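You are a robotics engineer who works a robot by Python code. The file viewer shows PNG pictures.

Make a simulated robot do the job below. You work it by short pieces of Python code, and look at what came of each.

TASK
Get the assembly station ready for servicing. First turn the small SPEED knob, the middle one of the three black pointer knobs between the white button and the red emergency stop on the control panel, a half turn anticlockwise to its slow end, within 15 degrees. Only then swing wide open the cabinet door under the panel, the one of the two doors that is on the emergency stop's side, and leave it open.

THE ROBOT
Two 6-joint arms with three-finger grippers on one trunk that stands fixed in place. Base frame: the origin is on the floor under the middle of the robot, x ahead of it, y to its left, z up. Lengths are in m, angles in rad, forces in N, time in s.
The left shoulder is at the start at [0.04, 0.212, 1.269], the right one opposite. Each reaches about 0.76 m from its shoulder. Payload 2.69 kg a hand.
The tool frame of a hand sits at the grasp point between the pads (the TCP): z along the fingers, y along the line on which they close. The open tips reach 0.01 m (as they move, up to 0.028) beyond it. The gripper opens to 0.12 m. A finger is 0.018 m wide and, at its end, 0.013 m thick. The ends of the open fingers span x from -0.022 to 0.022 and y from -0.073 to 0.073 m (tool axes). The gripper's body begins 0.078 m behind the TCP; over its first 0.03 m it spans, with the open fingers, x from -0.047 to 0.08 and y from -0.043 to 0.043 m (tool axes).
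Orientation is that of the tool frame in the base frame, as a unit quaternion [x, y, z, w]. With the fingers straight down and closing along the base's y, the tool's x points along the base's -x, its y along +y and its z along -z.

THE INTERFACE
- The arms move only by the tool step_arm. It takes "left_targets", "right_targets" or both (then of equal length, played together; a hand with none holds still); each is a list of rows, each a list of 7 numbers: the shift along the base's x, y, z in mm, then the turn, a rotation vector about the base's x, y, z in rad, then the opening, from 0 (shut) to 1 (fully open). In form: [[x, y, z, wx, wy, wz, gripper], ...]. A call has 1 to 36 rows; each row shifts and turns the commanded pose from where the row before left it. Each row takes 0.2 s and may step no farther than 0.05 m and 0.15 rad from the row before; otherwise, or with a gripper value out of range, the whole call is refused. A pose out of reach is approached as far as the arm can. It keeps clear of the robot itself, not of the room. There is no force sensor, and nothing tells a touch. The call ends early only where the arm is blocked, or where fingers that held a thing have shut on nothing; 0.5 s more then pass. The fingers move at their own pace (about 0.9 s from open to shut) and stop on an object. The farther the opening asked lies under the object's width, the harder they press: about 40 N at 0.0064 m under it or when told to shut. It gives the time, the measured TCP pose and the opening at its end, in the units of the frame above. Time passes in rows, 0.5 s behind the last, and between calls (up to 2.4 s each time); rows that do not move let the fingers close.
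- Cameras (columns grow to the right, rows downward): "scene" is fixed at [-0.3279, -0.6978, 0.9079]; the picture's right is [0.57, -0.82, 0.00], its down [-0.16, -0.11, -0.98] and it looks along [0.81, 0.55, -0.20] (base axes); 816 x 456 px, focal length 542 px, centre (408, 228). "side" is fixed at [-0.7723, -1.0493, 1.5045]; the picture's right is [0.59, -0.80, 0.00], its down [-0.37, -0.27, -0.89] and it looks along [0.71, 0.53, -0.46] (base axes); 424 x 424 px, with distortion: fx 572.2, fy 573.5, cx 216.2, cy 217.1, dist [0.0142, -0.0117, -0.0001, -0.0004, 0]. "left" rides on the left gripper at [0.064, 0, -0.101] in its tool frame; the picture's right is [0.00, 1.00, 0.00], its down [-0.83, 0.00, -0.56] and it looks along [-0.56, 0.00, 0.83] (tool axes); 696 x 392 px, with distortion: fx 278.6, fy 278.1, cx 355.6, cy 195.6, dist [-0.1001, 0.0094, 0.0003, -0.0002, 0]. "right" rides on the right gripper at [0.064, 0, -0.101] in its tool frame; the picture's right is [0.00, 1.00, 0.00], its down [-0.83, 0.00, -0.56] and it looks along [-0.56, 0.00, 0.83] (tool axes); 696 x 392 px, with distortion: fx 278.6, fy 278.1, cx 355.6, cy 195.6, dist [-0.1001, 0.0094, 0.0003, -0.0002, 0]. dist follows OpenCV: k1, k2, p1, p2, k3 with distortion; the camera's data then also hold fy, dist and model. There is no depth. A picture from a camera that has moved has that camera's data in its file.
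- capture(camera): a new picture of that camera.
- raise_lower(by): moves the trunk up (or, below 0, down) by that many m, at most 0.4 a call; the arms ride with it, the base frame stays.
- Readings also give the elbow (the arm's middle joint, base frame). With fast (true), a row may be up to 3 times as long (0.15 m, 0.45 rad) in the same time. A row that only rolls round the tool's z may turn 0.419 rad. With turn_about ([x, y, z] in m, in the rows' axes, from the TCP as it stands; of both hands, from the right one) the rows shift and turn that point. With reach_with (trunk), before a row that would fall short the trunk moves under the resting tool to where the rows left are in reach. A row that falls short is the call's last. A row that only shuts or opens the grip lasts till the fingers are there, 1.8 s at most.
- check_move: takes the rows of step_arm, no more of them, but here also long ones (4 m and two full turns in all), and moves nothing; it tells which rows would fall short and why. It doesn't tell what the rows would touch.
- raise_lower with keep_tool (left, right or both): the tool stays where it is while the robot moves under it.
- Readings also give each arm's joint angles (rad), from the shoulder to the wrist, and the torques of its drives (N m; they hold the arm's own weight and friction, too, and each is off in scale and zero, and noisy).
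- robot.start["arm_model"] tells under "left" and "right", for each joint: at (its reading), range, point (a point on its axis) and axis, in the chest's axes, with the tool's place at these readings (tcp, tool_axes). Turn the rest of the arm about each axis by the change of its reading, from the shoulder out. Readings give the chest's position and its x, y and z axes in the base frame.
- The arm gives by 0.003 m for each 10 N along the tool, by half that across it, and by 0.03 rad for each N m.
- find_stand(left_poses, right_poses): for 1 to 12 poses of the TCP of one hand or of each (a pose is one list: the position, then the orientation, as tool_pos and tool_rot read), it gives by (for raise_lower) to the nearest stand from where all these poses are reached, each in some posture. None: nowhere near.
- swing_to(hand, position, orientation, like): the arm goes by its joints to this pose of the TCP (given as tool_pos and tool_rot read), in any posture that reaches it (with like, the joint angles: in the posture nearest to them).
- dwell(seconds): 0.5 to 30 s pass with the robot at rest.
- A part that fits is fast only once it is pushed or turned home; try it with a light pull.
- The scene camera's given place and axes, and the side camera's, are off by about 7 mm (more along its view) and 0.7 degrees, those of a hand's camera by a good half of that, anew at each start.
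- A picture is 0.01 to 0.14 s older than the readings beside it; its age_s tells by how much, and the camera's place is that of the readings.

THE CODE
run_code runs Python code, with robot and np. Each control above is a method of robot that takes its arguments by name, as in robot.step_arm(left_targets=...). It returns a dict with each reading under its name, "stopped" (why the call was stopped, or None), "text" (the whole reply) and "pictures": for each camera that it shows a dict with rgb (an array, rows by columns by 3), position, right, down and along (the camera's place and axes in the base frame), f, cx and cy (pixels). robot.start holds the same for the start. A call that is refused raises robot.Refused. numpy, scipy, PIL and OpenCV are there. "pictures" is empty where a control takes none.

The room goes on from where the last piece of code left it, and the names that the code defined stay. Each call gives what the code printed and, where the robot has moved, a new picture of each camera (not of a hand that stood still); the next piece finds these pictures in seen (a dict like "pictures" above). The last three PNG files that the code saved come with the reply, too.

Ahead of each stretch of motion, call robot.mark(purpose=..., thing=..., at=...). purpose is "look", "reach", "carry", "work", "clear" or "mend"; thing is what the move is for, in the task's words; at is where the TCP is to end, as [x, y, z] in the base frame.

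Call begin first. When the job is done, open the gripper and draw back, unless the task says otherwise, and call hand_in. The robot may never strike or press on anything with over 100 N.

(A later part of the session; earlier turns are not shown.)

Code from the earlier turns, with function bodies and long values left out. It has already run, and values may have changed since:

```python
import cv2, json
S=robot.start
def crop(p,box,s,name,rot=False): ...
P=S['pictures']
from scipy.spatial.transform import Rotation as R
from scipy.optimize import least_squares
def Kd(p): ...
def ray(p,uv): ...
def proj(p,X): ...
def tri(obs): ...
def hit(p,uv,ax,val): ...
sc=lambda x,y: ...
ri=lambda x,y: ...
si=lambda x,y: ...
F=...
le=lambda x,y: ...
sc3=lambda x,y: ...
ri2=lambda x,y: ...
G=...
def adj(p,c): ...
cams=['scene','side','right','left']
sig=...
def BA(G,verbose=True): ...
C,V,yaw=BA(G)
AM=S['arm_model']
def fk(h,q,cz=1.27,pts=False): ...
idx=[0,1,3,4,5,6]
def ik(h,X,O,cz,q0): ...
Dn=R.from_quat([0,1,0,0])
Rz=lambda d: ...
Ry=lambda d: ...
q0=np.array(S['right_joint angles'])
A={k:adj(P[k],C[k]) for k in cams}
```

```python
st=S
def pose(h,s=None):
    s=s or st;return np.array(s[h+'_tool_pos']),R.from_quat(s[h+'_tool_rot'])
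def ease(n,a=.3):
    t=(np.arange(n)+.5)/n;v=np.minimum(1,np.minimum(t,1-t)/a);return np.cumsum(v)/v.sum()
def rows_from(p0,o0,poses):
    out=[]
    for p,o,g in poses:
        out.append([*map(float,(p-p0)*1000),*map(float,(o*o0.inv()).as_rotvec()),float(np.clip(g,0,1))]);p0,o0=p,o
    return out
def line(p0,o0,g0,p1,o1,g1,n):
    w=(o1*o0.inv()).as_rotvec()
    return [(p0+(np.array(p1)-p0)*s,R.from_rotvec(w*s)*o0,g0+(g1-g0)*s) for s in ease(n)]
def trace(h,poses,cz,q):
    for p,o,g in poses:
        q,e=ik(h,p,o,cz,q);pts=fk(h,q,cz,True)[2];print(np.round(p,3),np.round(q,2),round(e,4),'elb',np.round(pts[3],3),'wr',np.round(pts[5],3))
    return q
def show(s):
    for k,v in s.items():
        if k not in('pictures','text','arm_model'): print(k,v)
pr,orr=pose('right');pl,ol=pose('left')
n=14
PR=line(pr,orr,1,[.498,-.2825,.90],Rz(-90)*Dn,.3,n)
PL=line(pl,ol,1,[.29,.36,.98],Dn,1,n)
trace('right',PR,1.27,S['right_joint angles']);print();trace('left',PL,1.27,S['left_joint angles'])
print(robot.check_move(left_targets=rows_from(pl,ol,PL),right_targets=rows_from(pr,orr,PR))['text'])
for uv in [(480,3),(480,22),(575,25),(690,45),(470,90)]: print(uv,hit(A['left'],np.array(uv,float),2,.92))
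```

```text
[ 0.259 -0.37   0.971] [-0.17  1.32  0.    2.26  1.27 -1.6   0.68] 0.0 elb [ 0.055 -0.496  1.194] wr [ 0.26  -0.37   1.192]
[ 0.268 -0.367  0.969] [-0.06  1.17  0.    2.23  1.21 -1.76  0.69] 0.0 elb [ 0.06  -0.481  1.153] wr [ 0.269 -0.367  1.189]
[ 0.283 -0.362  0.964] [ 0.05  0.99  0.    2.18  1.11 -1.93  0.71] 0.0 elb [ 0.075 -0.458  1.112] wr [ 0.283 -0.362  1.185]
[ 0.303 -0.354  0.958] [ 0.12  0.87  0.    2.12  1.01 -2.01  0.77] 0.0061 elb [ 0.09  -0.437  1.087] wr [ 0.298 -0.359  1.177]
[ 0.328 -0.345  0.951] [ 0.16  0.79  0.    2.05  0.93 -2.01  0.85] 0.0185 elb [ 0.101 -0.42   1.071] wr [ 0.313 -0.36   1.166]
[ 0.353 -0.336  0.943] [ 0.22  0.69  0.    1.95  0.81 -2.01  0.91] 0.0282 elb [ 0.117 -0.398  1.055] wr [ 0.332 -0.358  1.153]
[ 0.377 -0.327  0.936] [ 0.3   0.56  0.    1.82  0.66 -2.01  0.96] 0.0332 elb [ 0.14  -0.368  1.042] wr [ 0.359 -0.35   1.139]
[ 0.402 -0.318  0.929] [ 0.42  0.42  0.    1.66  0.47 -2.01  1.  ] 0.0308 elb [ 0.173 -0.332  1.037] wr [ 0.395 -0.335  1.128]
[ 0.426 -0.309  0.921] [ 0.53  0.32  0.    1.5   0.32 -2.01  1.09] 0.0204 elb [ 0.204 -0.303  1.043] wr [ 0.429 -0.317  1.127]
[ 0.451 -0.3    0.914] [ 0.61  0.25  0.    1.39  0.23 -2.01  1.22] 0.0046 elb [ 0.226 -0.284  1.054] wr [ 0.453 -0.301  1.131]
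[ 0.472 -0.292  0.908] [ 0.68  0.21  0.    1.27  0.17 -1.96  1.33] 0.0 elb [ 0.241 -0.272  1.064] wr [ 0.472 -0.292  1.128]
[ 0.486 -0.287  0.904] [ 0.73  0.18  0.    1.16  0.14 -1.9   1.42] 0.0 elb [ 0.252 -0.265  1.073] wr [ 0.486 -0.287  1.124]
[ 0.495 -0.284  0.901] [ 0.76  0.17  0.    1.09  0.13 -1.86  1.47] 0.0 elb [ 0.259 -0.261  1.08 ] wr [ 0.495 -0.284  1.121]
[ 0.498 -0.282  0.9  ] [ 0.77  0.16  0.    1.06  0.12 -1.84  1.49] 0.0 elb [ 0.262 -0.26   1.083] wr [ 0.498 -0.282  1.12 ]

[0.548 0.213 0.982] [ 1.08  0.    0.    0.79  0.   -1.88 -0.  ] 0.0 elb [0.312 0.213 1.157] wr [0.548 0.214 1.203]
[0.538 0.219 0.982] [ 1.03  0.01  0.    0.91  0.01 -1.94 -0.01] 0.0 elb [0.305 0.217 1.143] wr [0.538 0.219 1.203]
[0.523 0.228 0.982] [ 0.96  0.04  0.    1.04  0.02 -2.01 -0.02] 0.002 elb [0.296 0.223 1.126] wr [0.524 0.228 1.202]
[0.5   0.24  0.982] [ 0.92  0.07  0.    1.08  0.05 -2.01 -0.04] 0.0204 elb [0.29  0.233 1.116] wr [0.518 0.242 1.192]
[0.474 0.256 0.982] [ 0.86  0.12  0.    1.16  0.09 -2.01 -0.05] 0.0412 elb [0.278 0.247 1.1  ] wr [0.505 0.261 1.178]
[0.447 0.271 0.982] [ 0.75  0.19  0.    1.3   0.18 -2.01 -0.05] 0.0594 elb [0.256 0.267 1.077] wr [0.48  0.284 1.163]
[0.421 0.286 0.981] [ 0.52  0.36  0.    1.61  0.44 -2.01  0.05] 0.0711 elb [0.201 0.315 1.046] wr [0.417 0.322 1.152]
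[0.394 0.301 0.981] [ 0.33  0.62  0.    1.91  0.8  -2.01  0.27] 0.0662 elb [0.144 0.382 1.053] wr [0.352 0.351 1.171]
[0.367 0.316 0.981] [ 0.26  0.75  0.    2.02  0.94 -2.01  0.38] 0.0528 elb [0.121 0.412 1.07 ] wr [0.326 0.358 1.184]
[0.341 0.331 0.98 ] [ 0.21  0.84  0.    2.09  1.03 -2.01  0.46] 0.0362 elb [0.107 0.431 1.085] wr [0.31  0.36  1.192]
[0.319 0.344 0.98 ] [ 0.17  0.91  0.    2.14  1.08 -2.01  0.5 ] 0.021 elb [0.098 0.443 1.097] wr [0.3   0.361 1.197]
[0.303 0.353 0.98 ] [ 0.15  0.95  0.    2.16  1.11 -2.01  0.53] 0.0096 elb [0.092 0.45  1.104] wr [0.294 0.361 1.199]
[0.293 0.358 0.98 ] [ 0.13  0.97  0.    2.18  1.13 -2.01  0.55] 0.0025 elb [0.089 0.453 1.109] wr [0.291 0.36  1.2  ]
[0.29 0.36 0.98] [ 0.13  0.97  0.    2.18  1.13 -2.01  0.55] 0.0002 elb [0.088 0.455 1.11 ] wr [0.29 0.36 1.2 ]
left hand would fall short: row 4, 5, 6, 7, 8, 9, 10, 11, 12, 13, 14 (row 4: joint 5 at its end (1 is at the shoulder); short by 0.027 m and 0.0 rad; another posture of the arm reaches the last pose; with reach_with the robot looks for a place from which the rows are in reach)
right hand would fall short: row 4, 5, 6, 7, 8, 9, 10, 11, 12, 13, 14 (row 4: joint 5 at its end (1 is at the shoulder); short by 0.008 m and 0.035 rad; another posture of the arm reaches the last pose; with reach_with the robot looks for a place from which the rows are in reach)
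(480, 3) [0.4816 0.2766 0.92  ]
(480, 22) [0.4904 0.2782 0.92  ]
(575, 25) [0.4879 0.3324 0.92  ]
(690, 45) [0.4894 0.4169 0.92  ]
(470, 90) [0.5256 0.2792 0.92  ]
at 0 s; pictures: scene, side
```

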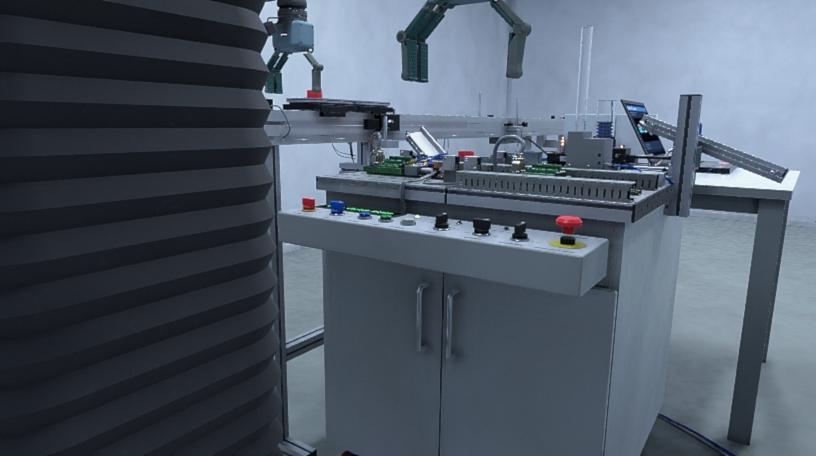

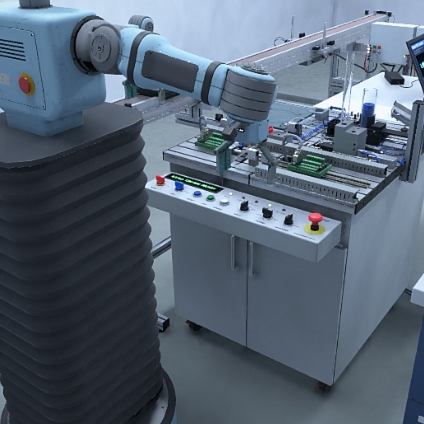

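```python
def jpath(h,q0,q1,cz,g0,g1,n):
    q0=np.array(q0);q1=np.array(q1)
    return [(*fk(h,q0+(q1-q0)*s,cz),g0+(g1-g0)*s) for s in ease(n)]
qR1,e=ik('right',np.array([.498,-.2825,.90]),Rz(-90)*Dn,1.27,[.77,.16,0,1.06,.12,-1.84,1.49])
qL1,e2=ik('left',np.array([.2565,.3713,.9721]),Dn,1.27,[-0.241,1.429,0,2.267,1.309,-1.475,0.693]);print(e,e2,qL1)
n=16
PR=jpath('right',S['right_joint angles'],qR1,1.27,1,.3,n)
PL=jpath('left',S['left_joint angles'],qL1,1.27,1,1,n)
tips=np.array([[x,y,.01] for x in(-.022,.022) for y in (-.073,.073)])
for PP in (PR,PL):
    for p,o,g in PP: print(p,o.apply([0,0,1]),'low',(o.apply(tips)+p)[:,2].min().round(3),'yaw',np.degrees(np.arctan2(*(-o.apply([1,0,0]))[[1,0]])).round(0))
    print()
print(robot.check_move(left_targets=rows_from(pl,ol,PL),right_targets=rows_from(pr,orr,PR))['text'])
```

```text
9.69526849169231e-09 1.1268528327935674e-08 [-0.2311  1.4091  0.      2.2668  1.2996 -1.4958  0.6874]
[ 0.2609 -0.3737  0.9727] [ 0.0123 -0.0011 -0.9999] low 0.962 yaw -1.0
[ 0.2733 -0.3808  0.9714] [ 0.0468 -0.0073 -0.9989] low 0.96 yaw -5.0
[ 0.2926 -0.3926  0.9694] [ 0.0983 -0.0189 -0.995 ] low 0.957 yaw -10.0
[ 0.3167 -0.4083  0.9661] [ 0.1575 -0.0365 -0.9868] low 0.952 yaw -19.0
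[ 0.3433 -0.4258  0.9603] [ 0.2118 -0.0583 -0.9756] low 0.942 yaw -29.0
[ 0.3674 -0.4393  0.9514] [ 0.2447 -0.0764 -0.9666] low 0.929 yaw -41.0
[ 0.3884 -0.4456  0.94  ] [ 0.255  -0.0857 -0.9631] low 0.915 yaw -51.0
[ 0.4076 -0.4435  0.9269] [ 0.2465 -0.0844 -0.9655] low 0.901 yaw -61.0
[ 0.426  -0.4324  0.9137] [ 0.223  -0.0727 -0.9721] low 0.888 yaw -69.0
[ 0.444  -0.4122  0.9023] [ 0.1874 -0.0533 -0.9808] low 0.878 yaw -76.0
[ 0.4612 -0.3838  0.8944] [ 0.1424 -0.0306 -0.9893] low 0.873 yaw -81.0
[ 0.4763 -0.351   0.8916] [ 0.0938 -0.0116 -0.9955] low 0.874 yaw -85.0
[ 0.4868 -0.3222  0.8931] [ 0.0533 -0.0018 -0.9986] low 0.879 yaw -88.0
[ 0.4934 -0.3004  0.8962] [ 0.0237  0.001  -0.9997] low 0.884 yaw -89.0
[ 0.4969 -0.287   0.8989] [ 0.0059  0.0005 -1.    ] low 0.889 yaw -90.0
[ 0.498  -0.2825  0.9   ] [-0.  0. -1.] low 0.89 yaw -90.0

[0.5511 0.2173 0.9806] [ 0.0044 -0.0058 -1.    ] low 0.97 yaw 1.0
[0.5496 0.2328 0.9721] [ 0.0206 -0.0202 -0.9996] low 0.96 yaw 3.0
[0.5456 0.2591 0.9594] [ 0.0499 -0.0368 -0.9981] low 0.945 yaw 7.0
[0.5368 0.2958 0.9451] [ 0.0934 -0.0458 -0.9946] low 0.929 yaw 12.0
[0.5207 0.3411 0.9331] [ 0.1493 -0.0373 -0.9881] low 0.914 yaw 17.0
[0.4991 0.3839 0.9284] [ 0.2035 -0.0118 -0.979 ] low 0.908 yaw 21.0
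[0.4748 0.4179 0.9311] [ 0.2477  0.0201 -0.9686] low 0.911 yaw 23.0
[0.4493 0.4407 0.939 ] [ 0.2788  0.0487 -0.9591] low 0.919 yaw 23.0
[0.4231 0.4511 0.9493] [ 0.2932  0.0665 -0.9537] low 0.93 yaw 21.0
[0.3958 0.4491 0.9591] [ 0.2864  0.0696 -0.9556] low 0.942 yaw 18.0
[0.3656 0.436  0.9663] [ 0.2526  0.0584 -0.9658] low 0.951 yaw 13.0
[0.3326 0.4161 0.9698] [ 0.1911  0.0385 -0.9808] low 0.955 yaw 9.0
[0.3024 0.3972 0.971 ] [ 0.1207  0.0205 -0.9925] low 0.958 yaw 5.0
[0.2779 0.3829 0.9715] [ 0.0577  0.0083 -0.9983] low 0.96 yaw 2.0
[0.262  0.3742 0.9719] [ 0.015   0.0019 -0.9999] low 0.961 yaw 1.0
[0.2565 0.3713 0.9721] [ 0. -0. -1.] low 0.962 yaw -0.0

every row is in reach
at 0 s; pictures: scene, side
```

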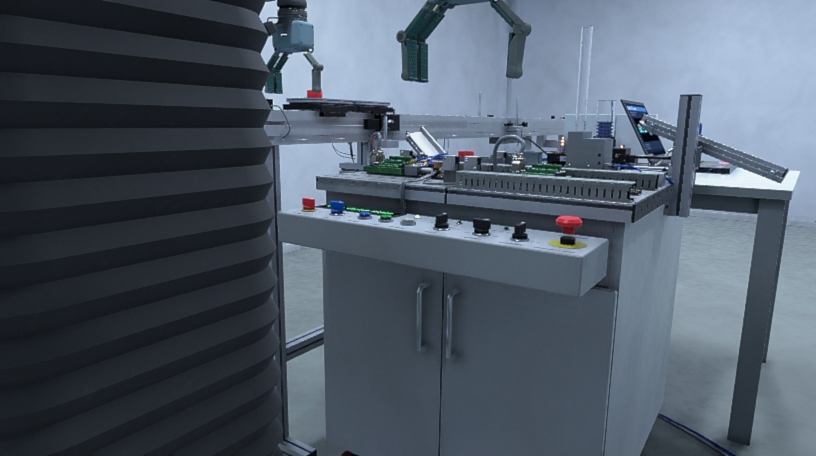

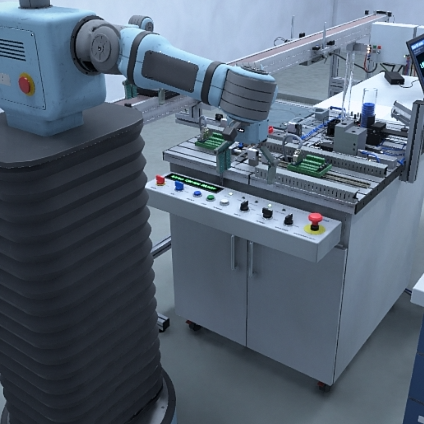

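```python
def lean_line(p0,o0,g0,p1,o1,g1,n,rv,dz=0):
    w=(o1*o0.inv()).as_rotvec()
    return [(p0+(np.array(p1)-p0)*s+[0,0,dz*np.sin(np.pi*s)],R.from_rotvec(np.array(rv)*np.sin(np.pi*s))*R.from_rotvec(w*s)*o0,g0+(g1-g0)*s) for s in ease(n)]
n=16
PR=lean_line(pr,orr,1,[.498,-.2825,.90],Rz(-90)*Dn,.3,n,[-.08,-.18,0],-.02)
PL=lean_line(pl,ol,1,[.26,.37,.98],Dn,1,n,[.1,-.5,0],.02)
trace('right',PR,1.27,S['right_joint angles']);print();trace('left',PL,1.27,S['left_joint angles'])
print([(o.apply(tips)+p)[:,2].min().round(3) for p,o,g in PL])
rl,rr=rows_from(pl,ol,PL),rows_from(pr,orr,PR)
print(np.linalg.norm(np.array(rr)[:,3:6],axis=1).max(),np.linalg.norm(np.array(rl)[:,3:6],axis=1).max())
print(robot.check_move(left_targets=rl,right_targets=rr)['text'])
```

```text
[ 0.259 -0.37   0.971] [-0.19  1.35  0.    2.26  1.27 -1.56  0.69] 0.0 elb [ 0.055 -0.498  1.201] wr [ 0.258 -0.37   1.191]
[ 0.265 -0.368  0.967] [-0.13  1.23  0.    2.26  1.21 -1.67  0.7 ] 0.0 elb [ 0.055 -0.488  1.17 ] wr [ 0.261 -0.366  1.187]
[ 0.277 -0.364  0.961] [-0.06  1.09  0.    2.24  1.11 -1.79  0.73] 0.0 elb [ 0.06  -0.472  1.134] wr [ 0.267 -0.359  1.181]
[ 0.292 -0.358  0.952] [ 0.01  0.95  0.    2.22  0.98 -1.89  0.76] 0.0 elb [ 0.069 -0.45   1.099] wr [ 0.275 -0.35   1.172]
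[ 0.313 -0.351  0.942] [ 0.07  0.79  0.    2.18  0.81 -1.96  0.8 ] 0.0 elb [ 0.081 -0.42   1.066] wr [ 0.287 -0.339  1.161]
[ 0.334 -0.343  0.932] [ 0.12  0.66  0.    2.13  0.65 -2.    0.83] 0.0 elb [ 0.095 -0.391  1.043] wr [ 0.301 -0.328  1.149]
[ 0.356 -0.335  0.923] [ 0.17  0.54  0.    2.06  0.52 -2.    0.87] 0.0 elb [ 0.11  -0.363  1.027] wr [ 0.318 -0.318  1.14 ]
[ 0.377 -0.327  0.916] [ 0.23  0.45  0.    1.97  0.41 -2.    0.93] 0.0 elb [ 0.128 -0.339  1.019] wr [ 0.338 -0.309  1.132]
[ 0.399 -0.319  0.91 ] [ 0.3   0.37  0.    1.87  0.32 -1.99  1.  ] 0.0 elb [ 0.148 -0.318  1.018] wr [ 0.361 -0.302  1.127]
[ 0.42  -0.311  0.906] [ 0.38  0.31  0.    1.75  0.25 -1.97  1.09] 0.0 elb [ 0.17  -0.301  1.021] wr [ 0.387 -0.296  1.124]
[ 0.442 -0.303  0.903] [ 0.47  0.26  0.    1.6   0.2  -1.95  1.19] 0.0 elb [ 0.193 -0.286  1.03 ] wr [ 0.416 -0.291  1.122]
[ 0.462 -0.296  0.902] [ 0.57  0.22  0.    1.44  0.17 -1.93  1.29] 0.0 elb [ 0.217 -0.275  1.044] wr [ 0.444 -0.288  1.121]
[ 0.478 -0.29   0.901] [ 0.65  0.19  0.    1.29  0.15 -1.9   1.38] 0.0 elb [ 0.236 -0.268  1.058] wr [ 0.468 -0.285  1.121]
[ 0.489 -0.286  0.9  ] [ 0.72  0.18  0.    1.17  0.13 -1.87  1.44] 0.0 elb [ 0.25  -0.263  1.071] wr [ 0.484 -0.284  1.121]
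[ 0.496 -0.283  0.9  ] [ 0.76  0.17  0.    1.09  0.12 -1.85  1.48] 0.0 elb [ 0.259 -0.26   1.079] wr [ 0.495 -0.283  1.12 ]
[ 0.498 -0.282  0.9  ] [ 0.77  0.16  0.    1.06  0.12 -1.84  1.49] 0.0 elb [ 0.262 -0.26   1.083] wr [ 0.498 -0.282  1.12 ]

[0.548 0.213 0.983] [ 1.07  0.    0.    0.83 -0.   -1.88 -0.  ] 0.0 elb [0.31  0.212 1.153] wr [0.545 0.213 1.203]
[0.54  0.218 0.985] [ 0.98  0.01  0.    1.02 -0.01 -1.94 -0.01] 0.0 elb [0.299 0.214 1.13 ] wr [0.528 0.215 1.205]
[0.527 0.225 0.987] [ 0.87  0.02  0.    1.26 -0.01 -2.   -0.02] 0.0 elb [0.281 0.218 1.102] wr [0.498 0.219 1.206]
[0.508 0.235 0.991] [ 0.74  0.04  0.    1.5  -0.01 -2.01 -0.03] 0.0084 elb [0.258 0.224 1.073] wr [0.463 0.226 1.2  ]
[0.483 0.248 0.995] [ 0.59  0.08  0.    1.77  0.02 -2.01 -0.02] 0.0119 elb [0.226 0.237 1.043] wr [0.414 0.235 1.194]
[0.457 0.263 0.999] [ 0.46  0.16  0.    1.99  0.09 -2.01  0.01] 0.0108 elb [0.194 0.258 1.023] wr [0.367 0.247 1.19 ]
[0.432 0.277 1.001] [ 0.36  0.26  0.    2.16  0.19 -2.01  0.1 ] 0.0081 elb [0.165 0.289 1.015] wr [0.329 0.26  1.188]
[0.406 0.291 1.001] [ 0.27  0.39  0.    2.28  0.32 -2.01  0.21] 0.0051 elb [0.14  0.325 1.017] wr [0.299 0.273 1.19 ]
[0.38  0.305 1.   ] [ 0.21  0.54  0.    2.35  0.47 -2.01  0.34] 0.0014 elb [0.119 0.362 1.029] wr [0.277 0.286 1.194]
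[0.354 0.319 0.998] [ 0.15  0.71  0.    2.39  0.65 -1.97  0.49] 0.0 elb [0.1   0.402 1.054] wr [0.263 0.301 1.198]
[0.328 0.333 0.994] [ 0.08  0.9   0.    2.4   0.85 -1.88  0.61] 0.0 elb [0.081 0.442 1.09 ] wr [0.256 0.319 1.202]
[0.303 0.346 0.989] [ 0.    1.08  0.    2.37  1.03 -1.78  0.68] 0.0 elb [0.068 0.47  1.132] wr [0.254 0.337 1.204]
[0.284 0.357 0.985] [-0.06  1.21  0.    2.33  1.15 -1.69  0.7 ] 0.0 elb [0.061 0.486 1.165] wr [0.256 0.351 1.204]
[0.271 0.364 0.982] [-0.12  1.3   0.    2.3   1.24 -1.63  0.69] 0.0 elb [0.058 0.494 1.188] wr [0.258 0.362 1.202]
[0.263 0.369 0.981] [-0.15  1.35  0.    2.27  1.29 -1.59  0.68] 0.0 elb [0.057 0.498 1.202] wr [0.26  0.368 1.201]
[0.26 0.37 0.98] [-0.17  1.37  0.    2.27  1.31 -1.57  0.68] 0.0 elb [0.057 0.499 1.207] wr [0.26 0.37 1.2 ]
[np.float64(0.973), np.float64(0.973), np.float64(0.973), np.float64(0.973), np.float64(0.974), np.float64(0.975), np.float64(0.975), np.float64(0.975), np.float64(0.975), np.float64(0.974), np.float64(0.973), np.float64(0.971), np.float64(0.971), np.float64(0.97), np.float64(0.97), np.float64(0.97)]
0.14460568058699966 0.11037760645486022
left hand would fall short: row 4, 5, 6, 7, 8, 9, 10, 11, 12, 13, 14, 15 (row 4: joint 5 at its end (1 is at the shoulder); short by 0.02 m and 0.087 rad; another posture of the arm reaches the last pose; with reach_with the robot looks for a place from which the rows are in reach)
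at 0 s; pictures: scene, side
```

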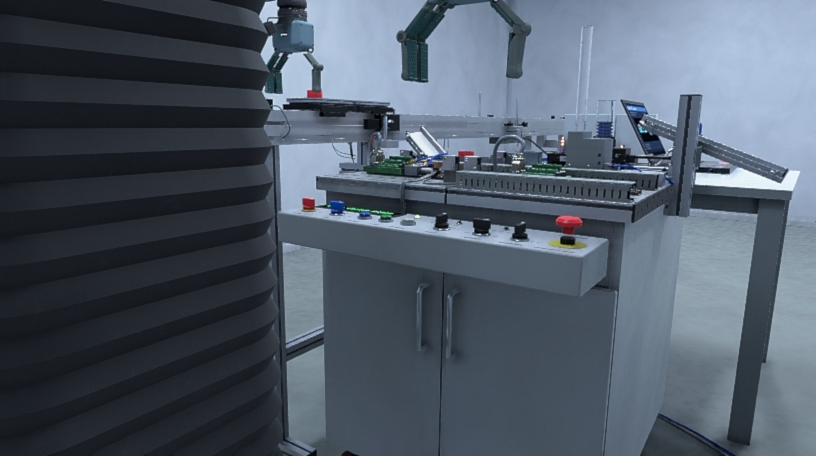

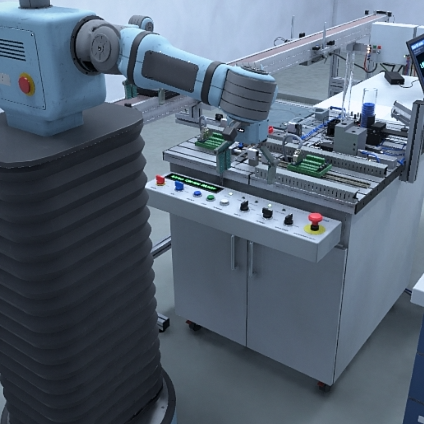

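```python
n=17
PR=lean_line(pr,orr,1,[.498,-.2825,.90],Rz(-90)*Dn,.3,n,[-.09,-.21,0],-.025)
PL=[]
for s in ease(n):
    b=np.sin(np.pi*s**.85)
    PL.append((pl+(np.array([.26,.37,.98])-pl)*s+[0,0,.014*b],R.from_rotvec(np.array([.1,-.58,0])*b)*Dn,1))
trace('left',PL,1.27,S['left_joint angles'])
print([float((o.apply(tips)+p)[:,2].min().round(3)) for p,o,g in PL])
rl,rr=rows_from(pl,ol,PL),rows_from(pr,orr,PR)
print(np.linalg.norm(np.array(rr)[:,3:6],axis=1).max(),np.linalg.norm(np.array(rl)[:,3:6],axis=1).max())
t=robot.check_move(left_targets=rl,right_targets=rr)['text'];print(t)
if t.startswith('every row'):
    robot.mark(purpose='reach',thing='SPEED knob',at=[.498,-.2825,.90])
    st=robot.step_arm(left_targets=rl,right_targets=rr);show(st)
```

```text
[0.549 0.213 0.983] [ 1.05 -0.    0.    0.87 -0.01 -1.89 -0.  ] 0.0 elb [0.308 0.212 1.148] wr [0.542 0.212 1.204]
[0.542 0.217 0.985] [ 0.95  0.    0.    1.09 -0.02 -1.94 -0.01] 0.0 elb [0.294 0.213 1.121] wr [0.52  0.213 1.204]
[0.53  0.223 0.987] [ 0.82  0.01  0.    1.35 -0.03 -1.97 -0.02] 0.0 elb [0.274 0.215 1.091] wr [0.487 0.216 1.203]
[0.513 0.233 0.99 ] [ 0.69  0.03  0.    1.6  -0.03 -1.98 -0.03] 0.0 elb [0.248 0.22  1.062] wr [0.446 0.221 1.199]
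[0.491 0.244 0.992] [ 0.56  0.06  0.    1.84 -0.01 -1.97 -0.03] 0.0 elb [0.218 0.231 1.036] wr [0.401 0.229 1.193]
[0.467 0.258 0.994] [ 0.43  0.13  0.    2.03  0.04 -1.94  0.  ] 0.0 elb [0.186 0.249 1.017] wr [0.358 0.239 1.185]
[0.442 0.271 0.995] [ 0.33  0.21  0.    2.17  0.12 -1.93  0.07] 0.0 elb [0.158 0.274 1.008] wr [0.324 0.251 1.18 ]
[0.418 0.284 0.995] [ 0.25  0.33  0.    2.28  0.23 -1.92  0.16] 0.0 elb [0.134 0.306 1.008] wr [0.297 0.263 1.179]
[0.393 0.298 0.995] [ 0.18  0.46  0.    2.35  0.36 -1.92  0.28] 0.0 elb [0.114 0.344 1.017] wr [0.277 0.278 1.181]
[0.369 0.311 0.993] [ 0.13  0.62  0.    2.39  0.53 -1.92  0.42] 0.0 elb [0.098 0.383 1.037] wr [0.264 0.293 1.186]
[0.344 0.324 0.991] [ 0.08  0.79  0.    2.4   0.71 -1.88  0.55] 0.0 elb [0.084 0.421 1.067] wr [0.256 0.309 1.192]
[0.32  0.337 0.988] [ 0.03  0.97  0.    2.39  0.9  -1.81  0.64] 0.0 elb [0.072 0.454 1.105] wr [0.253 0.326 1.198]
[0.298 0.349 0.985] [-0.03  1.12  0.    2.36  1.06 -1.73  0.69] 0.0 elb [0.064 0.476 1.141] wr [0.254 0.342 1.201]
[0.282 0.358 0.983] [-0.08  1.23  0.    2.32  1.17 -1.67  0.7 ] 0.0 elb [0.06  0.488 1.169] wr [0.256 0.354 1.202]
[0.27  0.365 0.981] [-0.12  1.3   0.    2.29  1.25 -1.62  0.69] 0.0 elb [0.058 0.495 1.19 ] wr [0.258 0.363 1.201]
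[0.262 0.369 0.98 ] [-0.15  1.35  0.    2.27  1.29 -1.58  0.68] 0.0 elb [0.057 0.498 1.203] wr [0.26  0.368 1.201]
[0.26 0.37 0.98] [-0.17  1.37  0.    2.27  1.31 -1.57  0.68] 0.0 elb [0.057 0.499 1.207] wr [0.26 0.37 1.2 ]
[0.972, 0.971, 0.971, 0.97, 0.969, 0.969, 0.968, 0.968, 0.968, 0.968, 0.968, 0.968, 0.968, 0.969, 0.97, 0.97, 0.97]
0.1387864885506507 0.1171222189252467
every row is in reach
stopped None
clock 3.9
left_tool_pos [0.2608, 0.3698, 0.9801]
left_tool_rot [0.0, 1.0, 0.0, 0.0]
left_finger_gap 0.12
left_joint angles [-0.176, 1.389, 0.0, 2.267, 1.319, -1.55, 0.682]
left_joint torques [5.59, 10.35, -0.29, 2.32, -0.05, -0.14, 0.17]
left_elbow [0.057, 0.4988, 1.2119]
right_tool_pos [0.4985, -0.2824, 0.8995]
right_tool_rot [0.707, 0.707, -0.002, 0.001]
right_finger_gap 0.0357
right_joint angles [0.773, 0.162, 0.0, 1.07, 0.115, -1.85, 1.487]
right_joint torques [15.12, 0.81, 0.1, 4.57, -0.02, 0.01, -0.07]
right_elbow [0.2625, -0.261, 1.082]
left joints allow a turn about the tool's z of [3.665, -2.269]
right joints allow a turn about the tool's z of [1.396, -4.363]
trunk travel left (down, up) [-0.396, 0.101]
chest position [0.0003, 0.0003, 1.2699]
chest axes [[1.0, 0.0, -0.0002], [0.0, 1.0, -0.0002], [0.0002, 0.0002, 1.0]]
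at 4 s; pictures: scene, right, left, side
```

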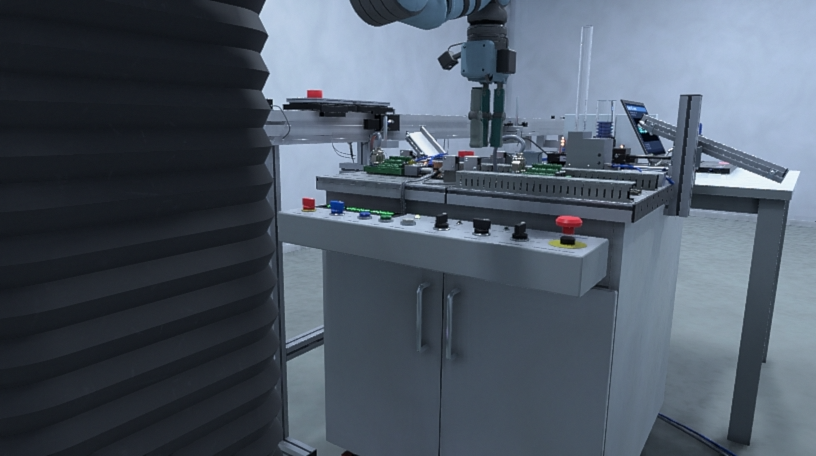

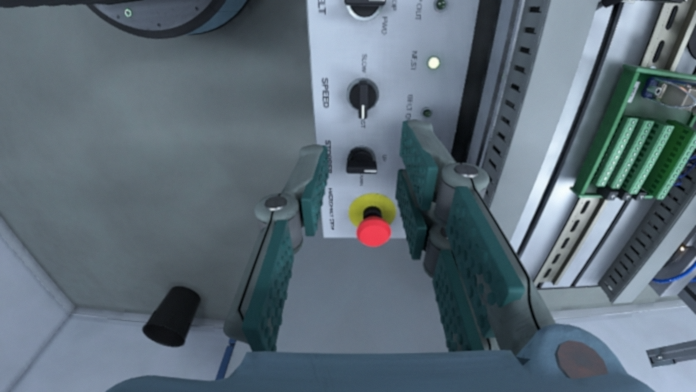

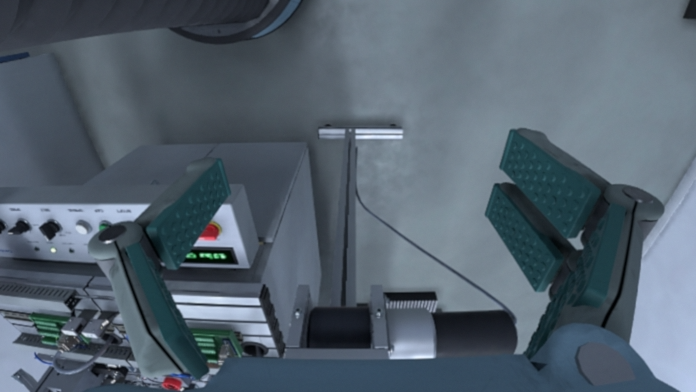

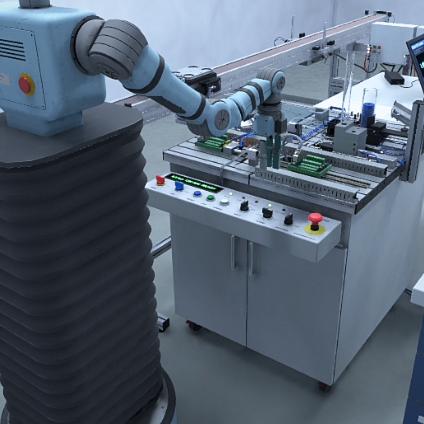

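```python
P1=dict(seen);st1=st
for k in P1:P1[k]['name']=k
print({a:b for a,b in P1['right'].items() if a!='rgb'})
crop(P1['right'],(290,0,490,260),5,'a.png')
crop(P1['scene'],(430,70,550,250),6,'b.png')
crop(P1['right'],(333,65,393,135),16,'c.png')
for nme,X in dict(top=[V['kx'],V['k2'],V['kt']],base=[V['kx'],V['k2'],V['kb']],l4=[V['lx'],V['l4'],V['lz']]).items():
    print(nme,proj(P1['right'],np.array(X)),proj(adj(P1['right'],C['right']),np.array(X)))
```

```text
{'position': array([ 0.4966, -0.2159,  1.0007]), 'right': array([ 1.    ,  0.0066, -0.0025]), 'down': array([ 0.0069, -0.829 ,  0.5592]), 'along': array([ 0.0016, -0.5592, -0.8291]), 'f': 278.6, 'cx': 355.6, 'cy': 195.6, 'fy': 278.1, 'dist': array([-0.1001,  0.0094,  0.0003, -0.0002,  0.    ]), 'model': 'radial', 'age_s': 0.022, 'name': 'right'}
top [[357.4951 100.256 ]] [[359.815  100.9084]]
base [[357.4075  93.4569]] [[359.5402  94.0374]]
l4 [[428.2572  60.7249]] [[430.9526  61.6904]]
at 4 s; pictures: a.png, b.png, c.png
```

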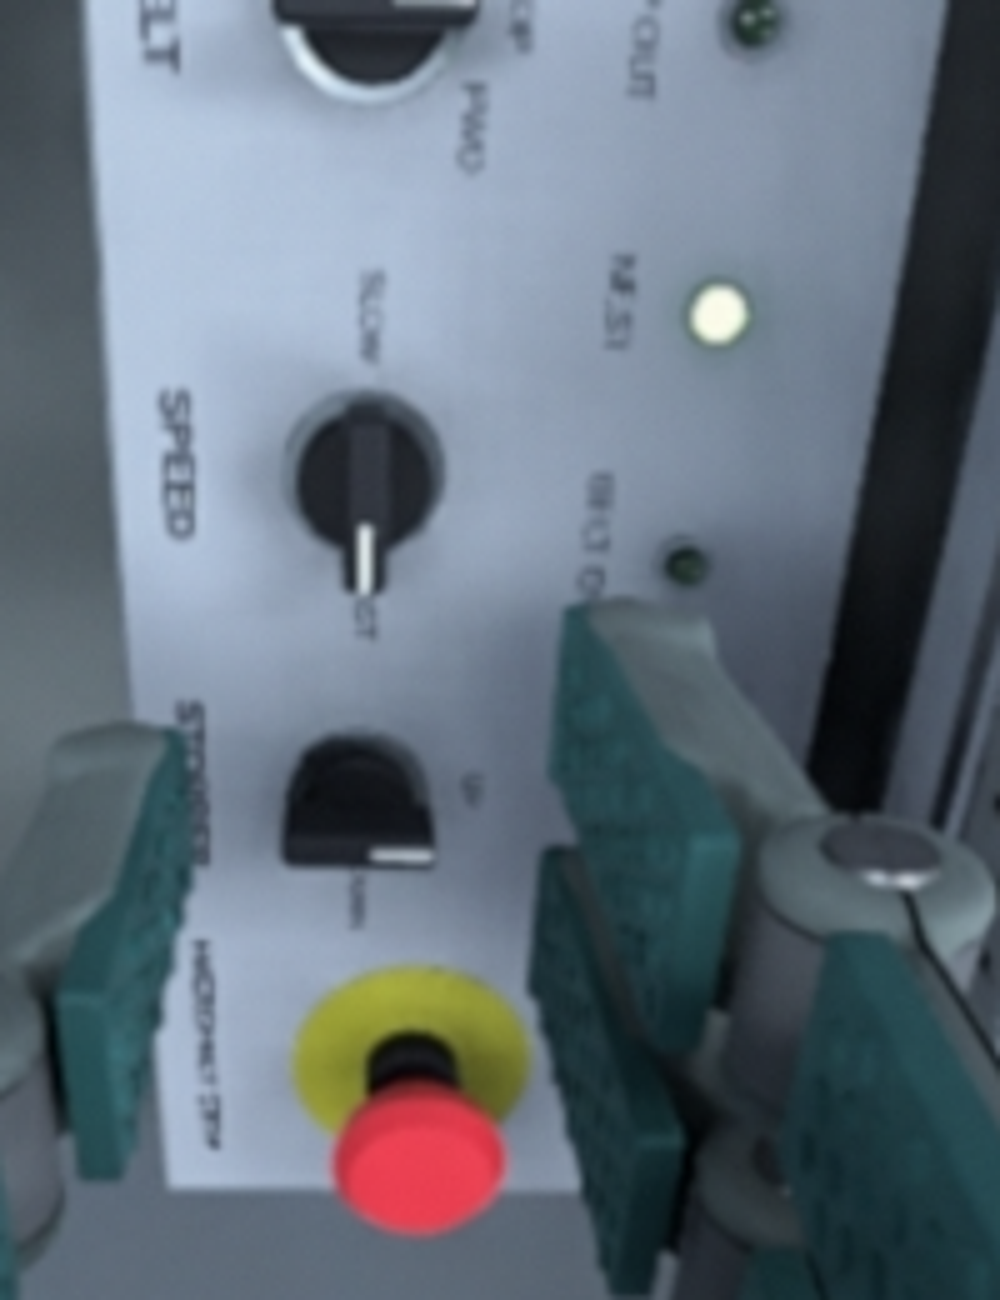

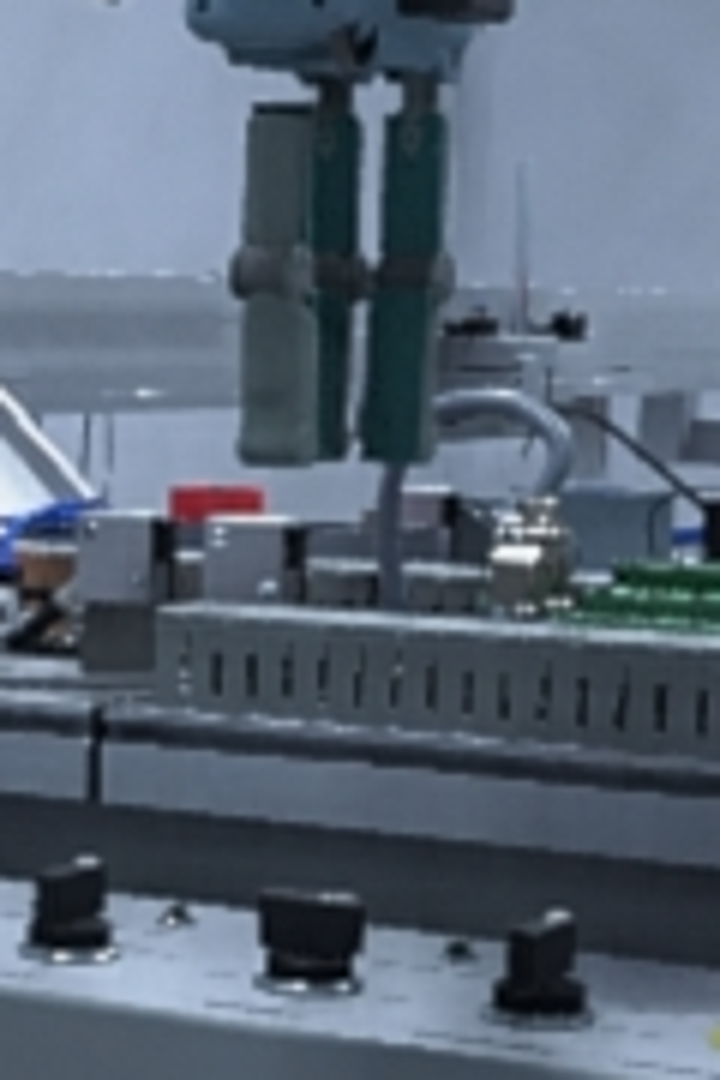

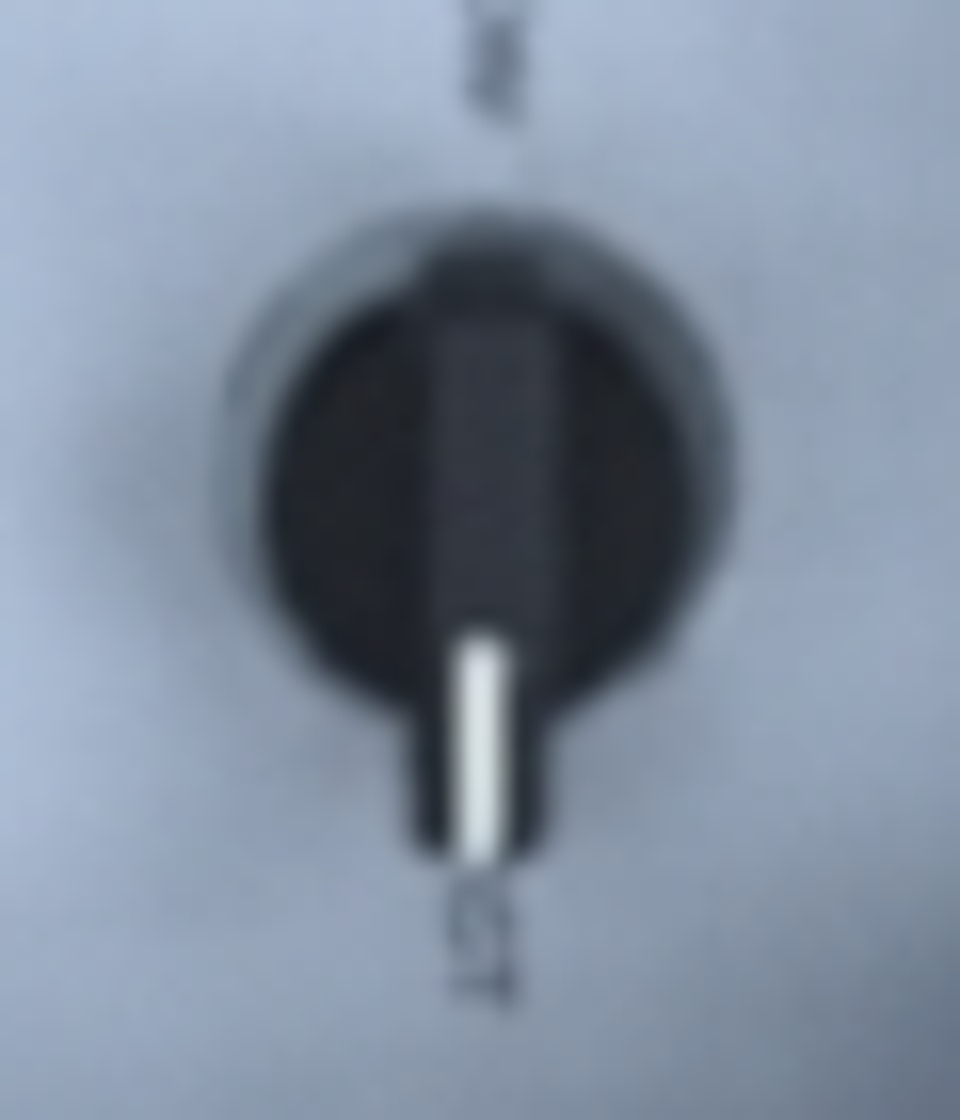

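```python
def cr(p,x0,y0,s): return lambda x,y:(p,np.array([x0+(x+.5)/s-.5,y0+(y+.5)/s-.5]))
r1=cr(P1['right'],290,0,5);r1z=cr(P1['right'],333,65,16);s1=cr(P1['scene'],430,70,6);s0=cr(P['scene'],240,0,4)
G2=G+[(('kx','k2','kt'),[r1z(485,590)]),(('kx','k2','kb'),[r1z(477,460)]),(('lx','l4','lz'),[r1(718,314)]),(('lx','l5','lz'),[r1(686,565)]),(('lx','l3','lz'),[r1(753,22)]),
(('pf','pr','pt'),[r1(168,1188)]),(('kx','k3','kt'),[r1(358,853)]),(('kx','k2','kt'),[s1(311,893)])]
# tool-frame points: (state, hand, x, y, z or name, obs)
T=[(st1,'right',.009,-.0179,'zt',r1(183,735)),(st1,'right',.022,.0179,'zt',r1(566,608)),(st1,'right',.004,.0179,'zt',r1(549,775)),(st1,'right',-.004,.0179,'zt',r1(541,850)),(st1,'right',-.022,.0179,'zt',r1(528,985)),
(S,'right',.022,.06,.01,ri2(378,507)),(S,'right',.004,.06,.01,ri2(398,437)),(S,'right',-.004,.06,.01,ri2(408,404)),(S,'right',-.022,.06,.01,ri2(427,346)),(S,'right',.009,-.06,.01,ri2(934,455)),(S,'right',-.009,-.06,.01,ri2(917,392)),
(st1,'right',0,-.0244,'zt',s1(280,466)),(st1,'right',-.013,.0244,'zt',s1(398,463)),(S,'right',0,-.0665,.01,s0(1098,313)),(S,'right',0,.0665,.01,s0(699,324))]
def BA2(G,T,V0):
    names=sorted({n for g in G for n in g[0]}|{t[4] for t in T if isinstance(t[4],str)});x0=np.array([V0.get(n,.028) for n in names])
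    C0=np.array([.52,-.28,0])
    def res(x):
        C={k:x[6*i:6*i+6] for i,k in enumerate(cams)};yaw=x[24];V=dict(zip(names,x[25:]))
        r=[C[k]/sig[k] for k in cams];Rw=R.from_rotvec([0,0,yaw]);cache={}
        def ad(p):
            if id(p) not in cache: cache[id(p)]=adj(p,C[p['name']])
            return cache[id(p)]
        for n,obs in G:
            X=Rw.apply(np.array([V[a] for a in n])-C0)+C0
            for p,uv in obs: r.append((proj(ad(p),X)[0]-uv)/.6)
        for s,h,a,b,c,(p,uv) in T:
            pp,oo=pose(h,s);X=pp+oo.apply([a,b,V[c] if isinstance(c,str) else c])
            r.append((proj(ad(p),X)[0]-uv)/(2. if p['name']==h else .8))
        return np.concatenate(r)
    s=least_squares(res,np.r_[np.zeros(25),x0],loss='soft_l1',f_scale=2.,x_scale=.01)
    sd=np.sqrt(np.diag(np.linalg.inv(s.jac.T@s.jac)))
    C={k:s.x[6*i:6*i+6] for i,k in enumerate(cams)};V=dict(zip(names,s.x[25:]))
    print('rms',np.sqrt(np.mean(s.fun[24:]**2)),'max',abs(s.fun[24:]).max(),'yaw',s.x[24],sd[24]);print(s.fun[-2*len(T):].round(1))
    for k in C: print(k,np.round(C[k],4))
    print({n:(round(float(V[n]),4),round(float(e),4)) for n,e in zip(names,sd[25:])})
    return C,V,s.x[24]
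C,V,yaw=BA2(G2,T,V)
a=adj(P1['right'],C['right'])
for uv in [(490,320),(476,865),(412,800),(545,800)]: print(hit(a,r1z(*uv)[1],2,V['kt']))
a=adj(P1['scene'],C['scene'])
for uv in [(311,893),(311,952),(311,984)]: print(hit(a,s1(*uv)[1],0,V['kx']))
```

```text
rms 0.5873499234683415 max 2.1634811866477817 yaw -0.0029205875791728144 0.0027559213430477843
[ 1.7 -0.3  0.4  0.2  0.4  0.6  0.4 -0.   0.2  0.7 -0.2 -0.6 -0.8  0.4 -0.6 -0.4 -0.6  0.2 -0.6 -0.9 -0.3  0.2  0.1  0.7  0.6  0.1 -0.5 -1.   0.5  0.3]
scene [-0.0048 -0.0101 -0.0015 -0.0035  0.0053 -0.004 ]
side [-0.001  -0.0001 -0.0007 -0.0092 -0.0051  0.0182]
right [-0.0033 -0.0012  0.0033  0.0021  0.0021 -0.0036]
left [-0.0003 -0.0003  0.0065 -0.0027  0.0031  0.0033]
{'by': (-0.0244, 0.0013), 'db': (0.0967, 0.0056), 'dm': (-0.1481, 0.0029), 'dr': (-0.4898, 0.0013), 'dt': (0.6283, 0.002), 'dx': (0.6024, 0.0033), 'gy': (-0.0766, 0.0012), 'hL': (-0.1144, 0.0044), 'hR': (-0.1862, 0.004), 'hb': (0.439, 0.0048), 'ht': (0.5721, 0.0037), 'hx': (0.5648, 0.0064), 'k1': (-0.2039, 0.0009), 'k2': (-0.2835, 0.0005), 'k3': (-0.3539, 0.0006), 'kb': (0.721, 0.0013), 'kt': (0.7466, 0.0013), 'kx': (0.4998, 0.0004), 'l1': (-0.108, 0.001), 'l2': (-0.1558, 0.001), 'l3': (-0.2042, 0.0007), 'l4': (-0.2524, 0.0006), 'l5': (-0.3003, 0.0006), 'lx': (0.5646, 0.0006), 'lz': (0.7219, 0.0014), 'pb': (0.6568, 0.0016), 'pf': (0.4526, 0.0007), 'pk': (0.5984, 0.0012), 'pl': (0.1704, 0.0019), 'pr': (-0.4723, 0.0006), 'pt': (0.7182, 0.0013), 'wy': (-0.1299, 0.0011), 'wz': (0.7291, 0.0014), 'zt': (0.031, 0.001)}
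[ 0.4997 -0.269   0.7466]
[ 0.4997 -0.2996  0.7466]
[ 0.4959 -0.2958  0.7466]
[ 0.5035 -0.2957  0.7466]
[ 0.4998 -0.2833  0.7471]
[ 0.4998 -0.2839  0.7299]
[ 0.4998 -0.2842  0.7205]
at 4 s; pictures: none, as the robot has not moved
```

```python
robot.mark(purpose='reach',thing='SPEED knob',at=[.4998,-.2838,.763])
st=robot.raise_lower(by=-.10);show(st)
P2={k:robot.capture(camera=k)['pictures'][k] for k in('right','scene')};st2=st
for k in P2:P2[k]['name']=k
crop(P2['right'],(290,40,490,260),5,'a.png')
crop(P2['scene'],(440,160,530,250),10,'b.png')
for X in ([.4998,-.2838+.015,.7468],[.4998,-.2838-.015,.7468],[.4998,-.2838,.721]):
    print((proj(adj(P2['right'],C['right']),np.array(X))[0]-[290,40]+.5)*5)
```

```text
stopped None
clock 5.7
left_tool_pos [0.2595, 0.3697, 0.8799]
left_tool_rot [0.0, 1.0, 0.0, 0.0]
left_finger_gap 0.12
left_joint angles [-0.169, 1.381, 0.0, 2.269, 1.318, -1.562, 0.682]
left_joint torques [4.6, 9.57, -0.44, 1.91, -0.23, -0.03, 0.11]
left_elbow [0.058, 0.4995, 1.1113]
right_tool_pos [0.4981, -0.282, 0.8002]
right_tool_rot [0.707, 0.707, -0.001, 0.002]
right_finger_gap 0.0357
right_joint angles [0.773, 0.162, 0.0, 1.073, 0.117, -1.85, 1.487]
right_joint torques [14.39, 1.14, 0.38, 4.41, 0.08, 0.07, -0.04]
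right_elbow [0.2628, -0.2588, 0.9824]
trunk travel left (down, up) [-0.296, 0.201]
chest position [-0.0011, -0.0008, 1.1691]
chest axes [[1.0, 0.0, -0.0001], [0.0, 1.0, 0.0], [0.0001, 0.0, 1.0]]
[378.8071 401.0173]
[371.6255 639.5409]
[369.9468 447.4268]
at 6 s; pictures: scene, right, left, side, a.png, b.png
```

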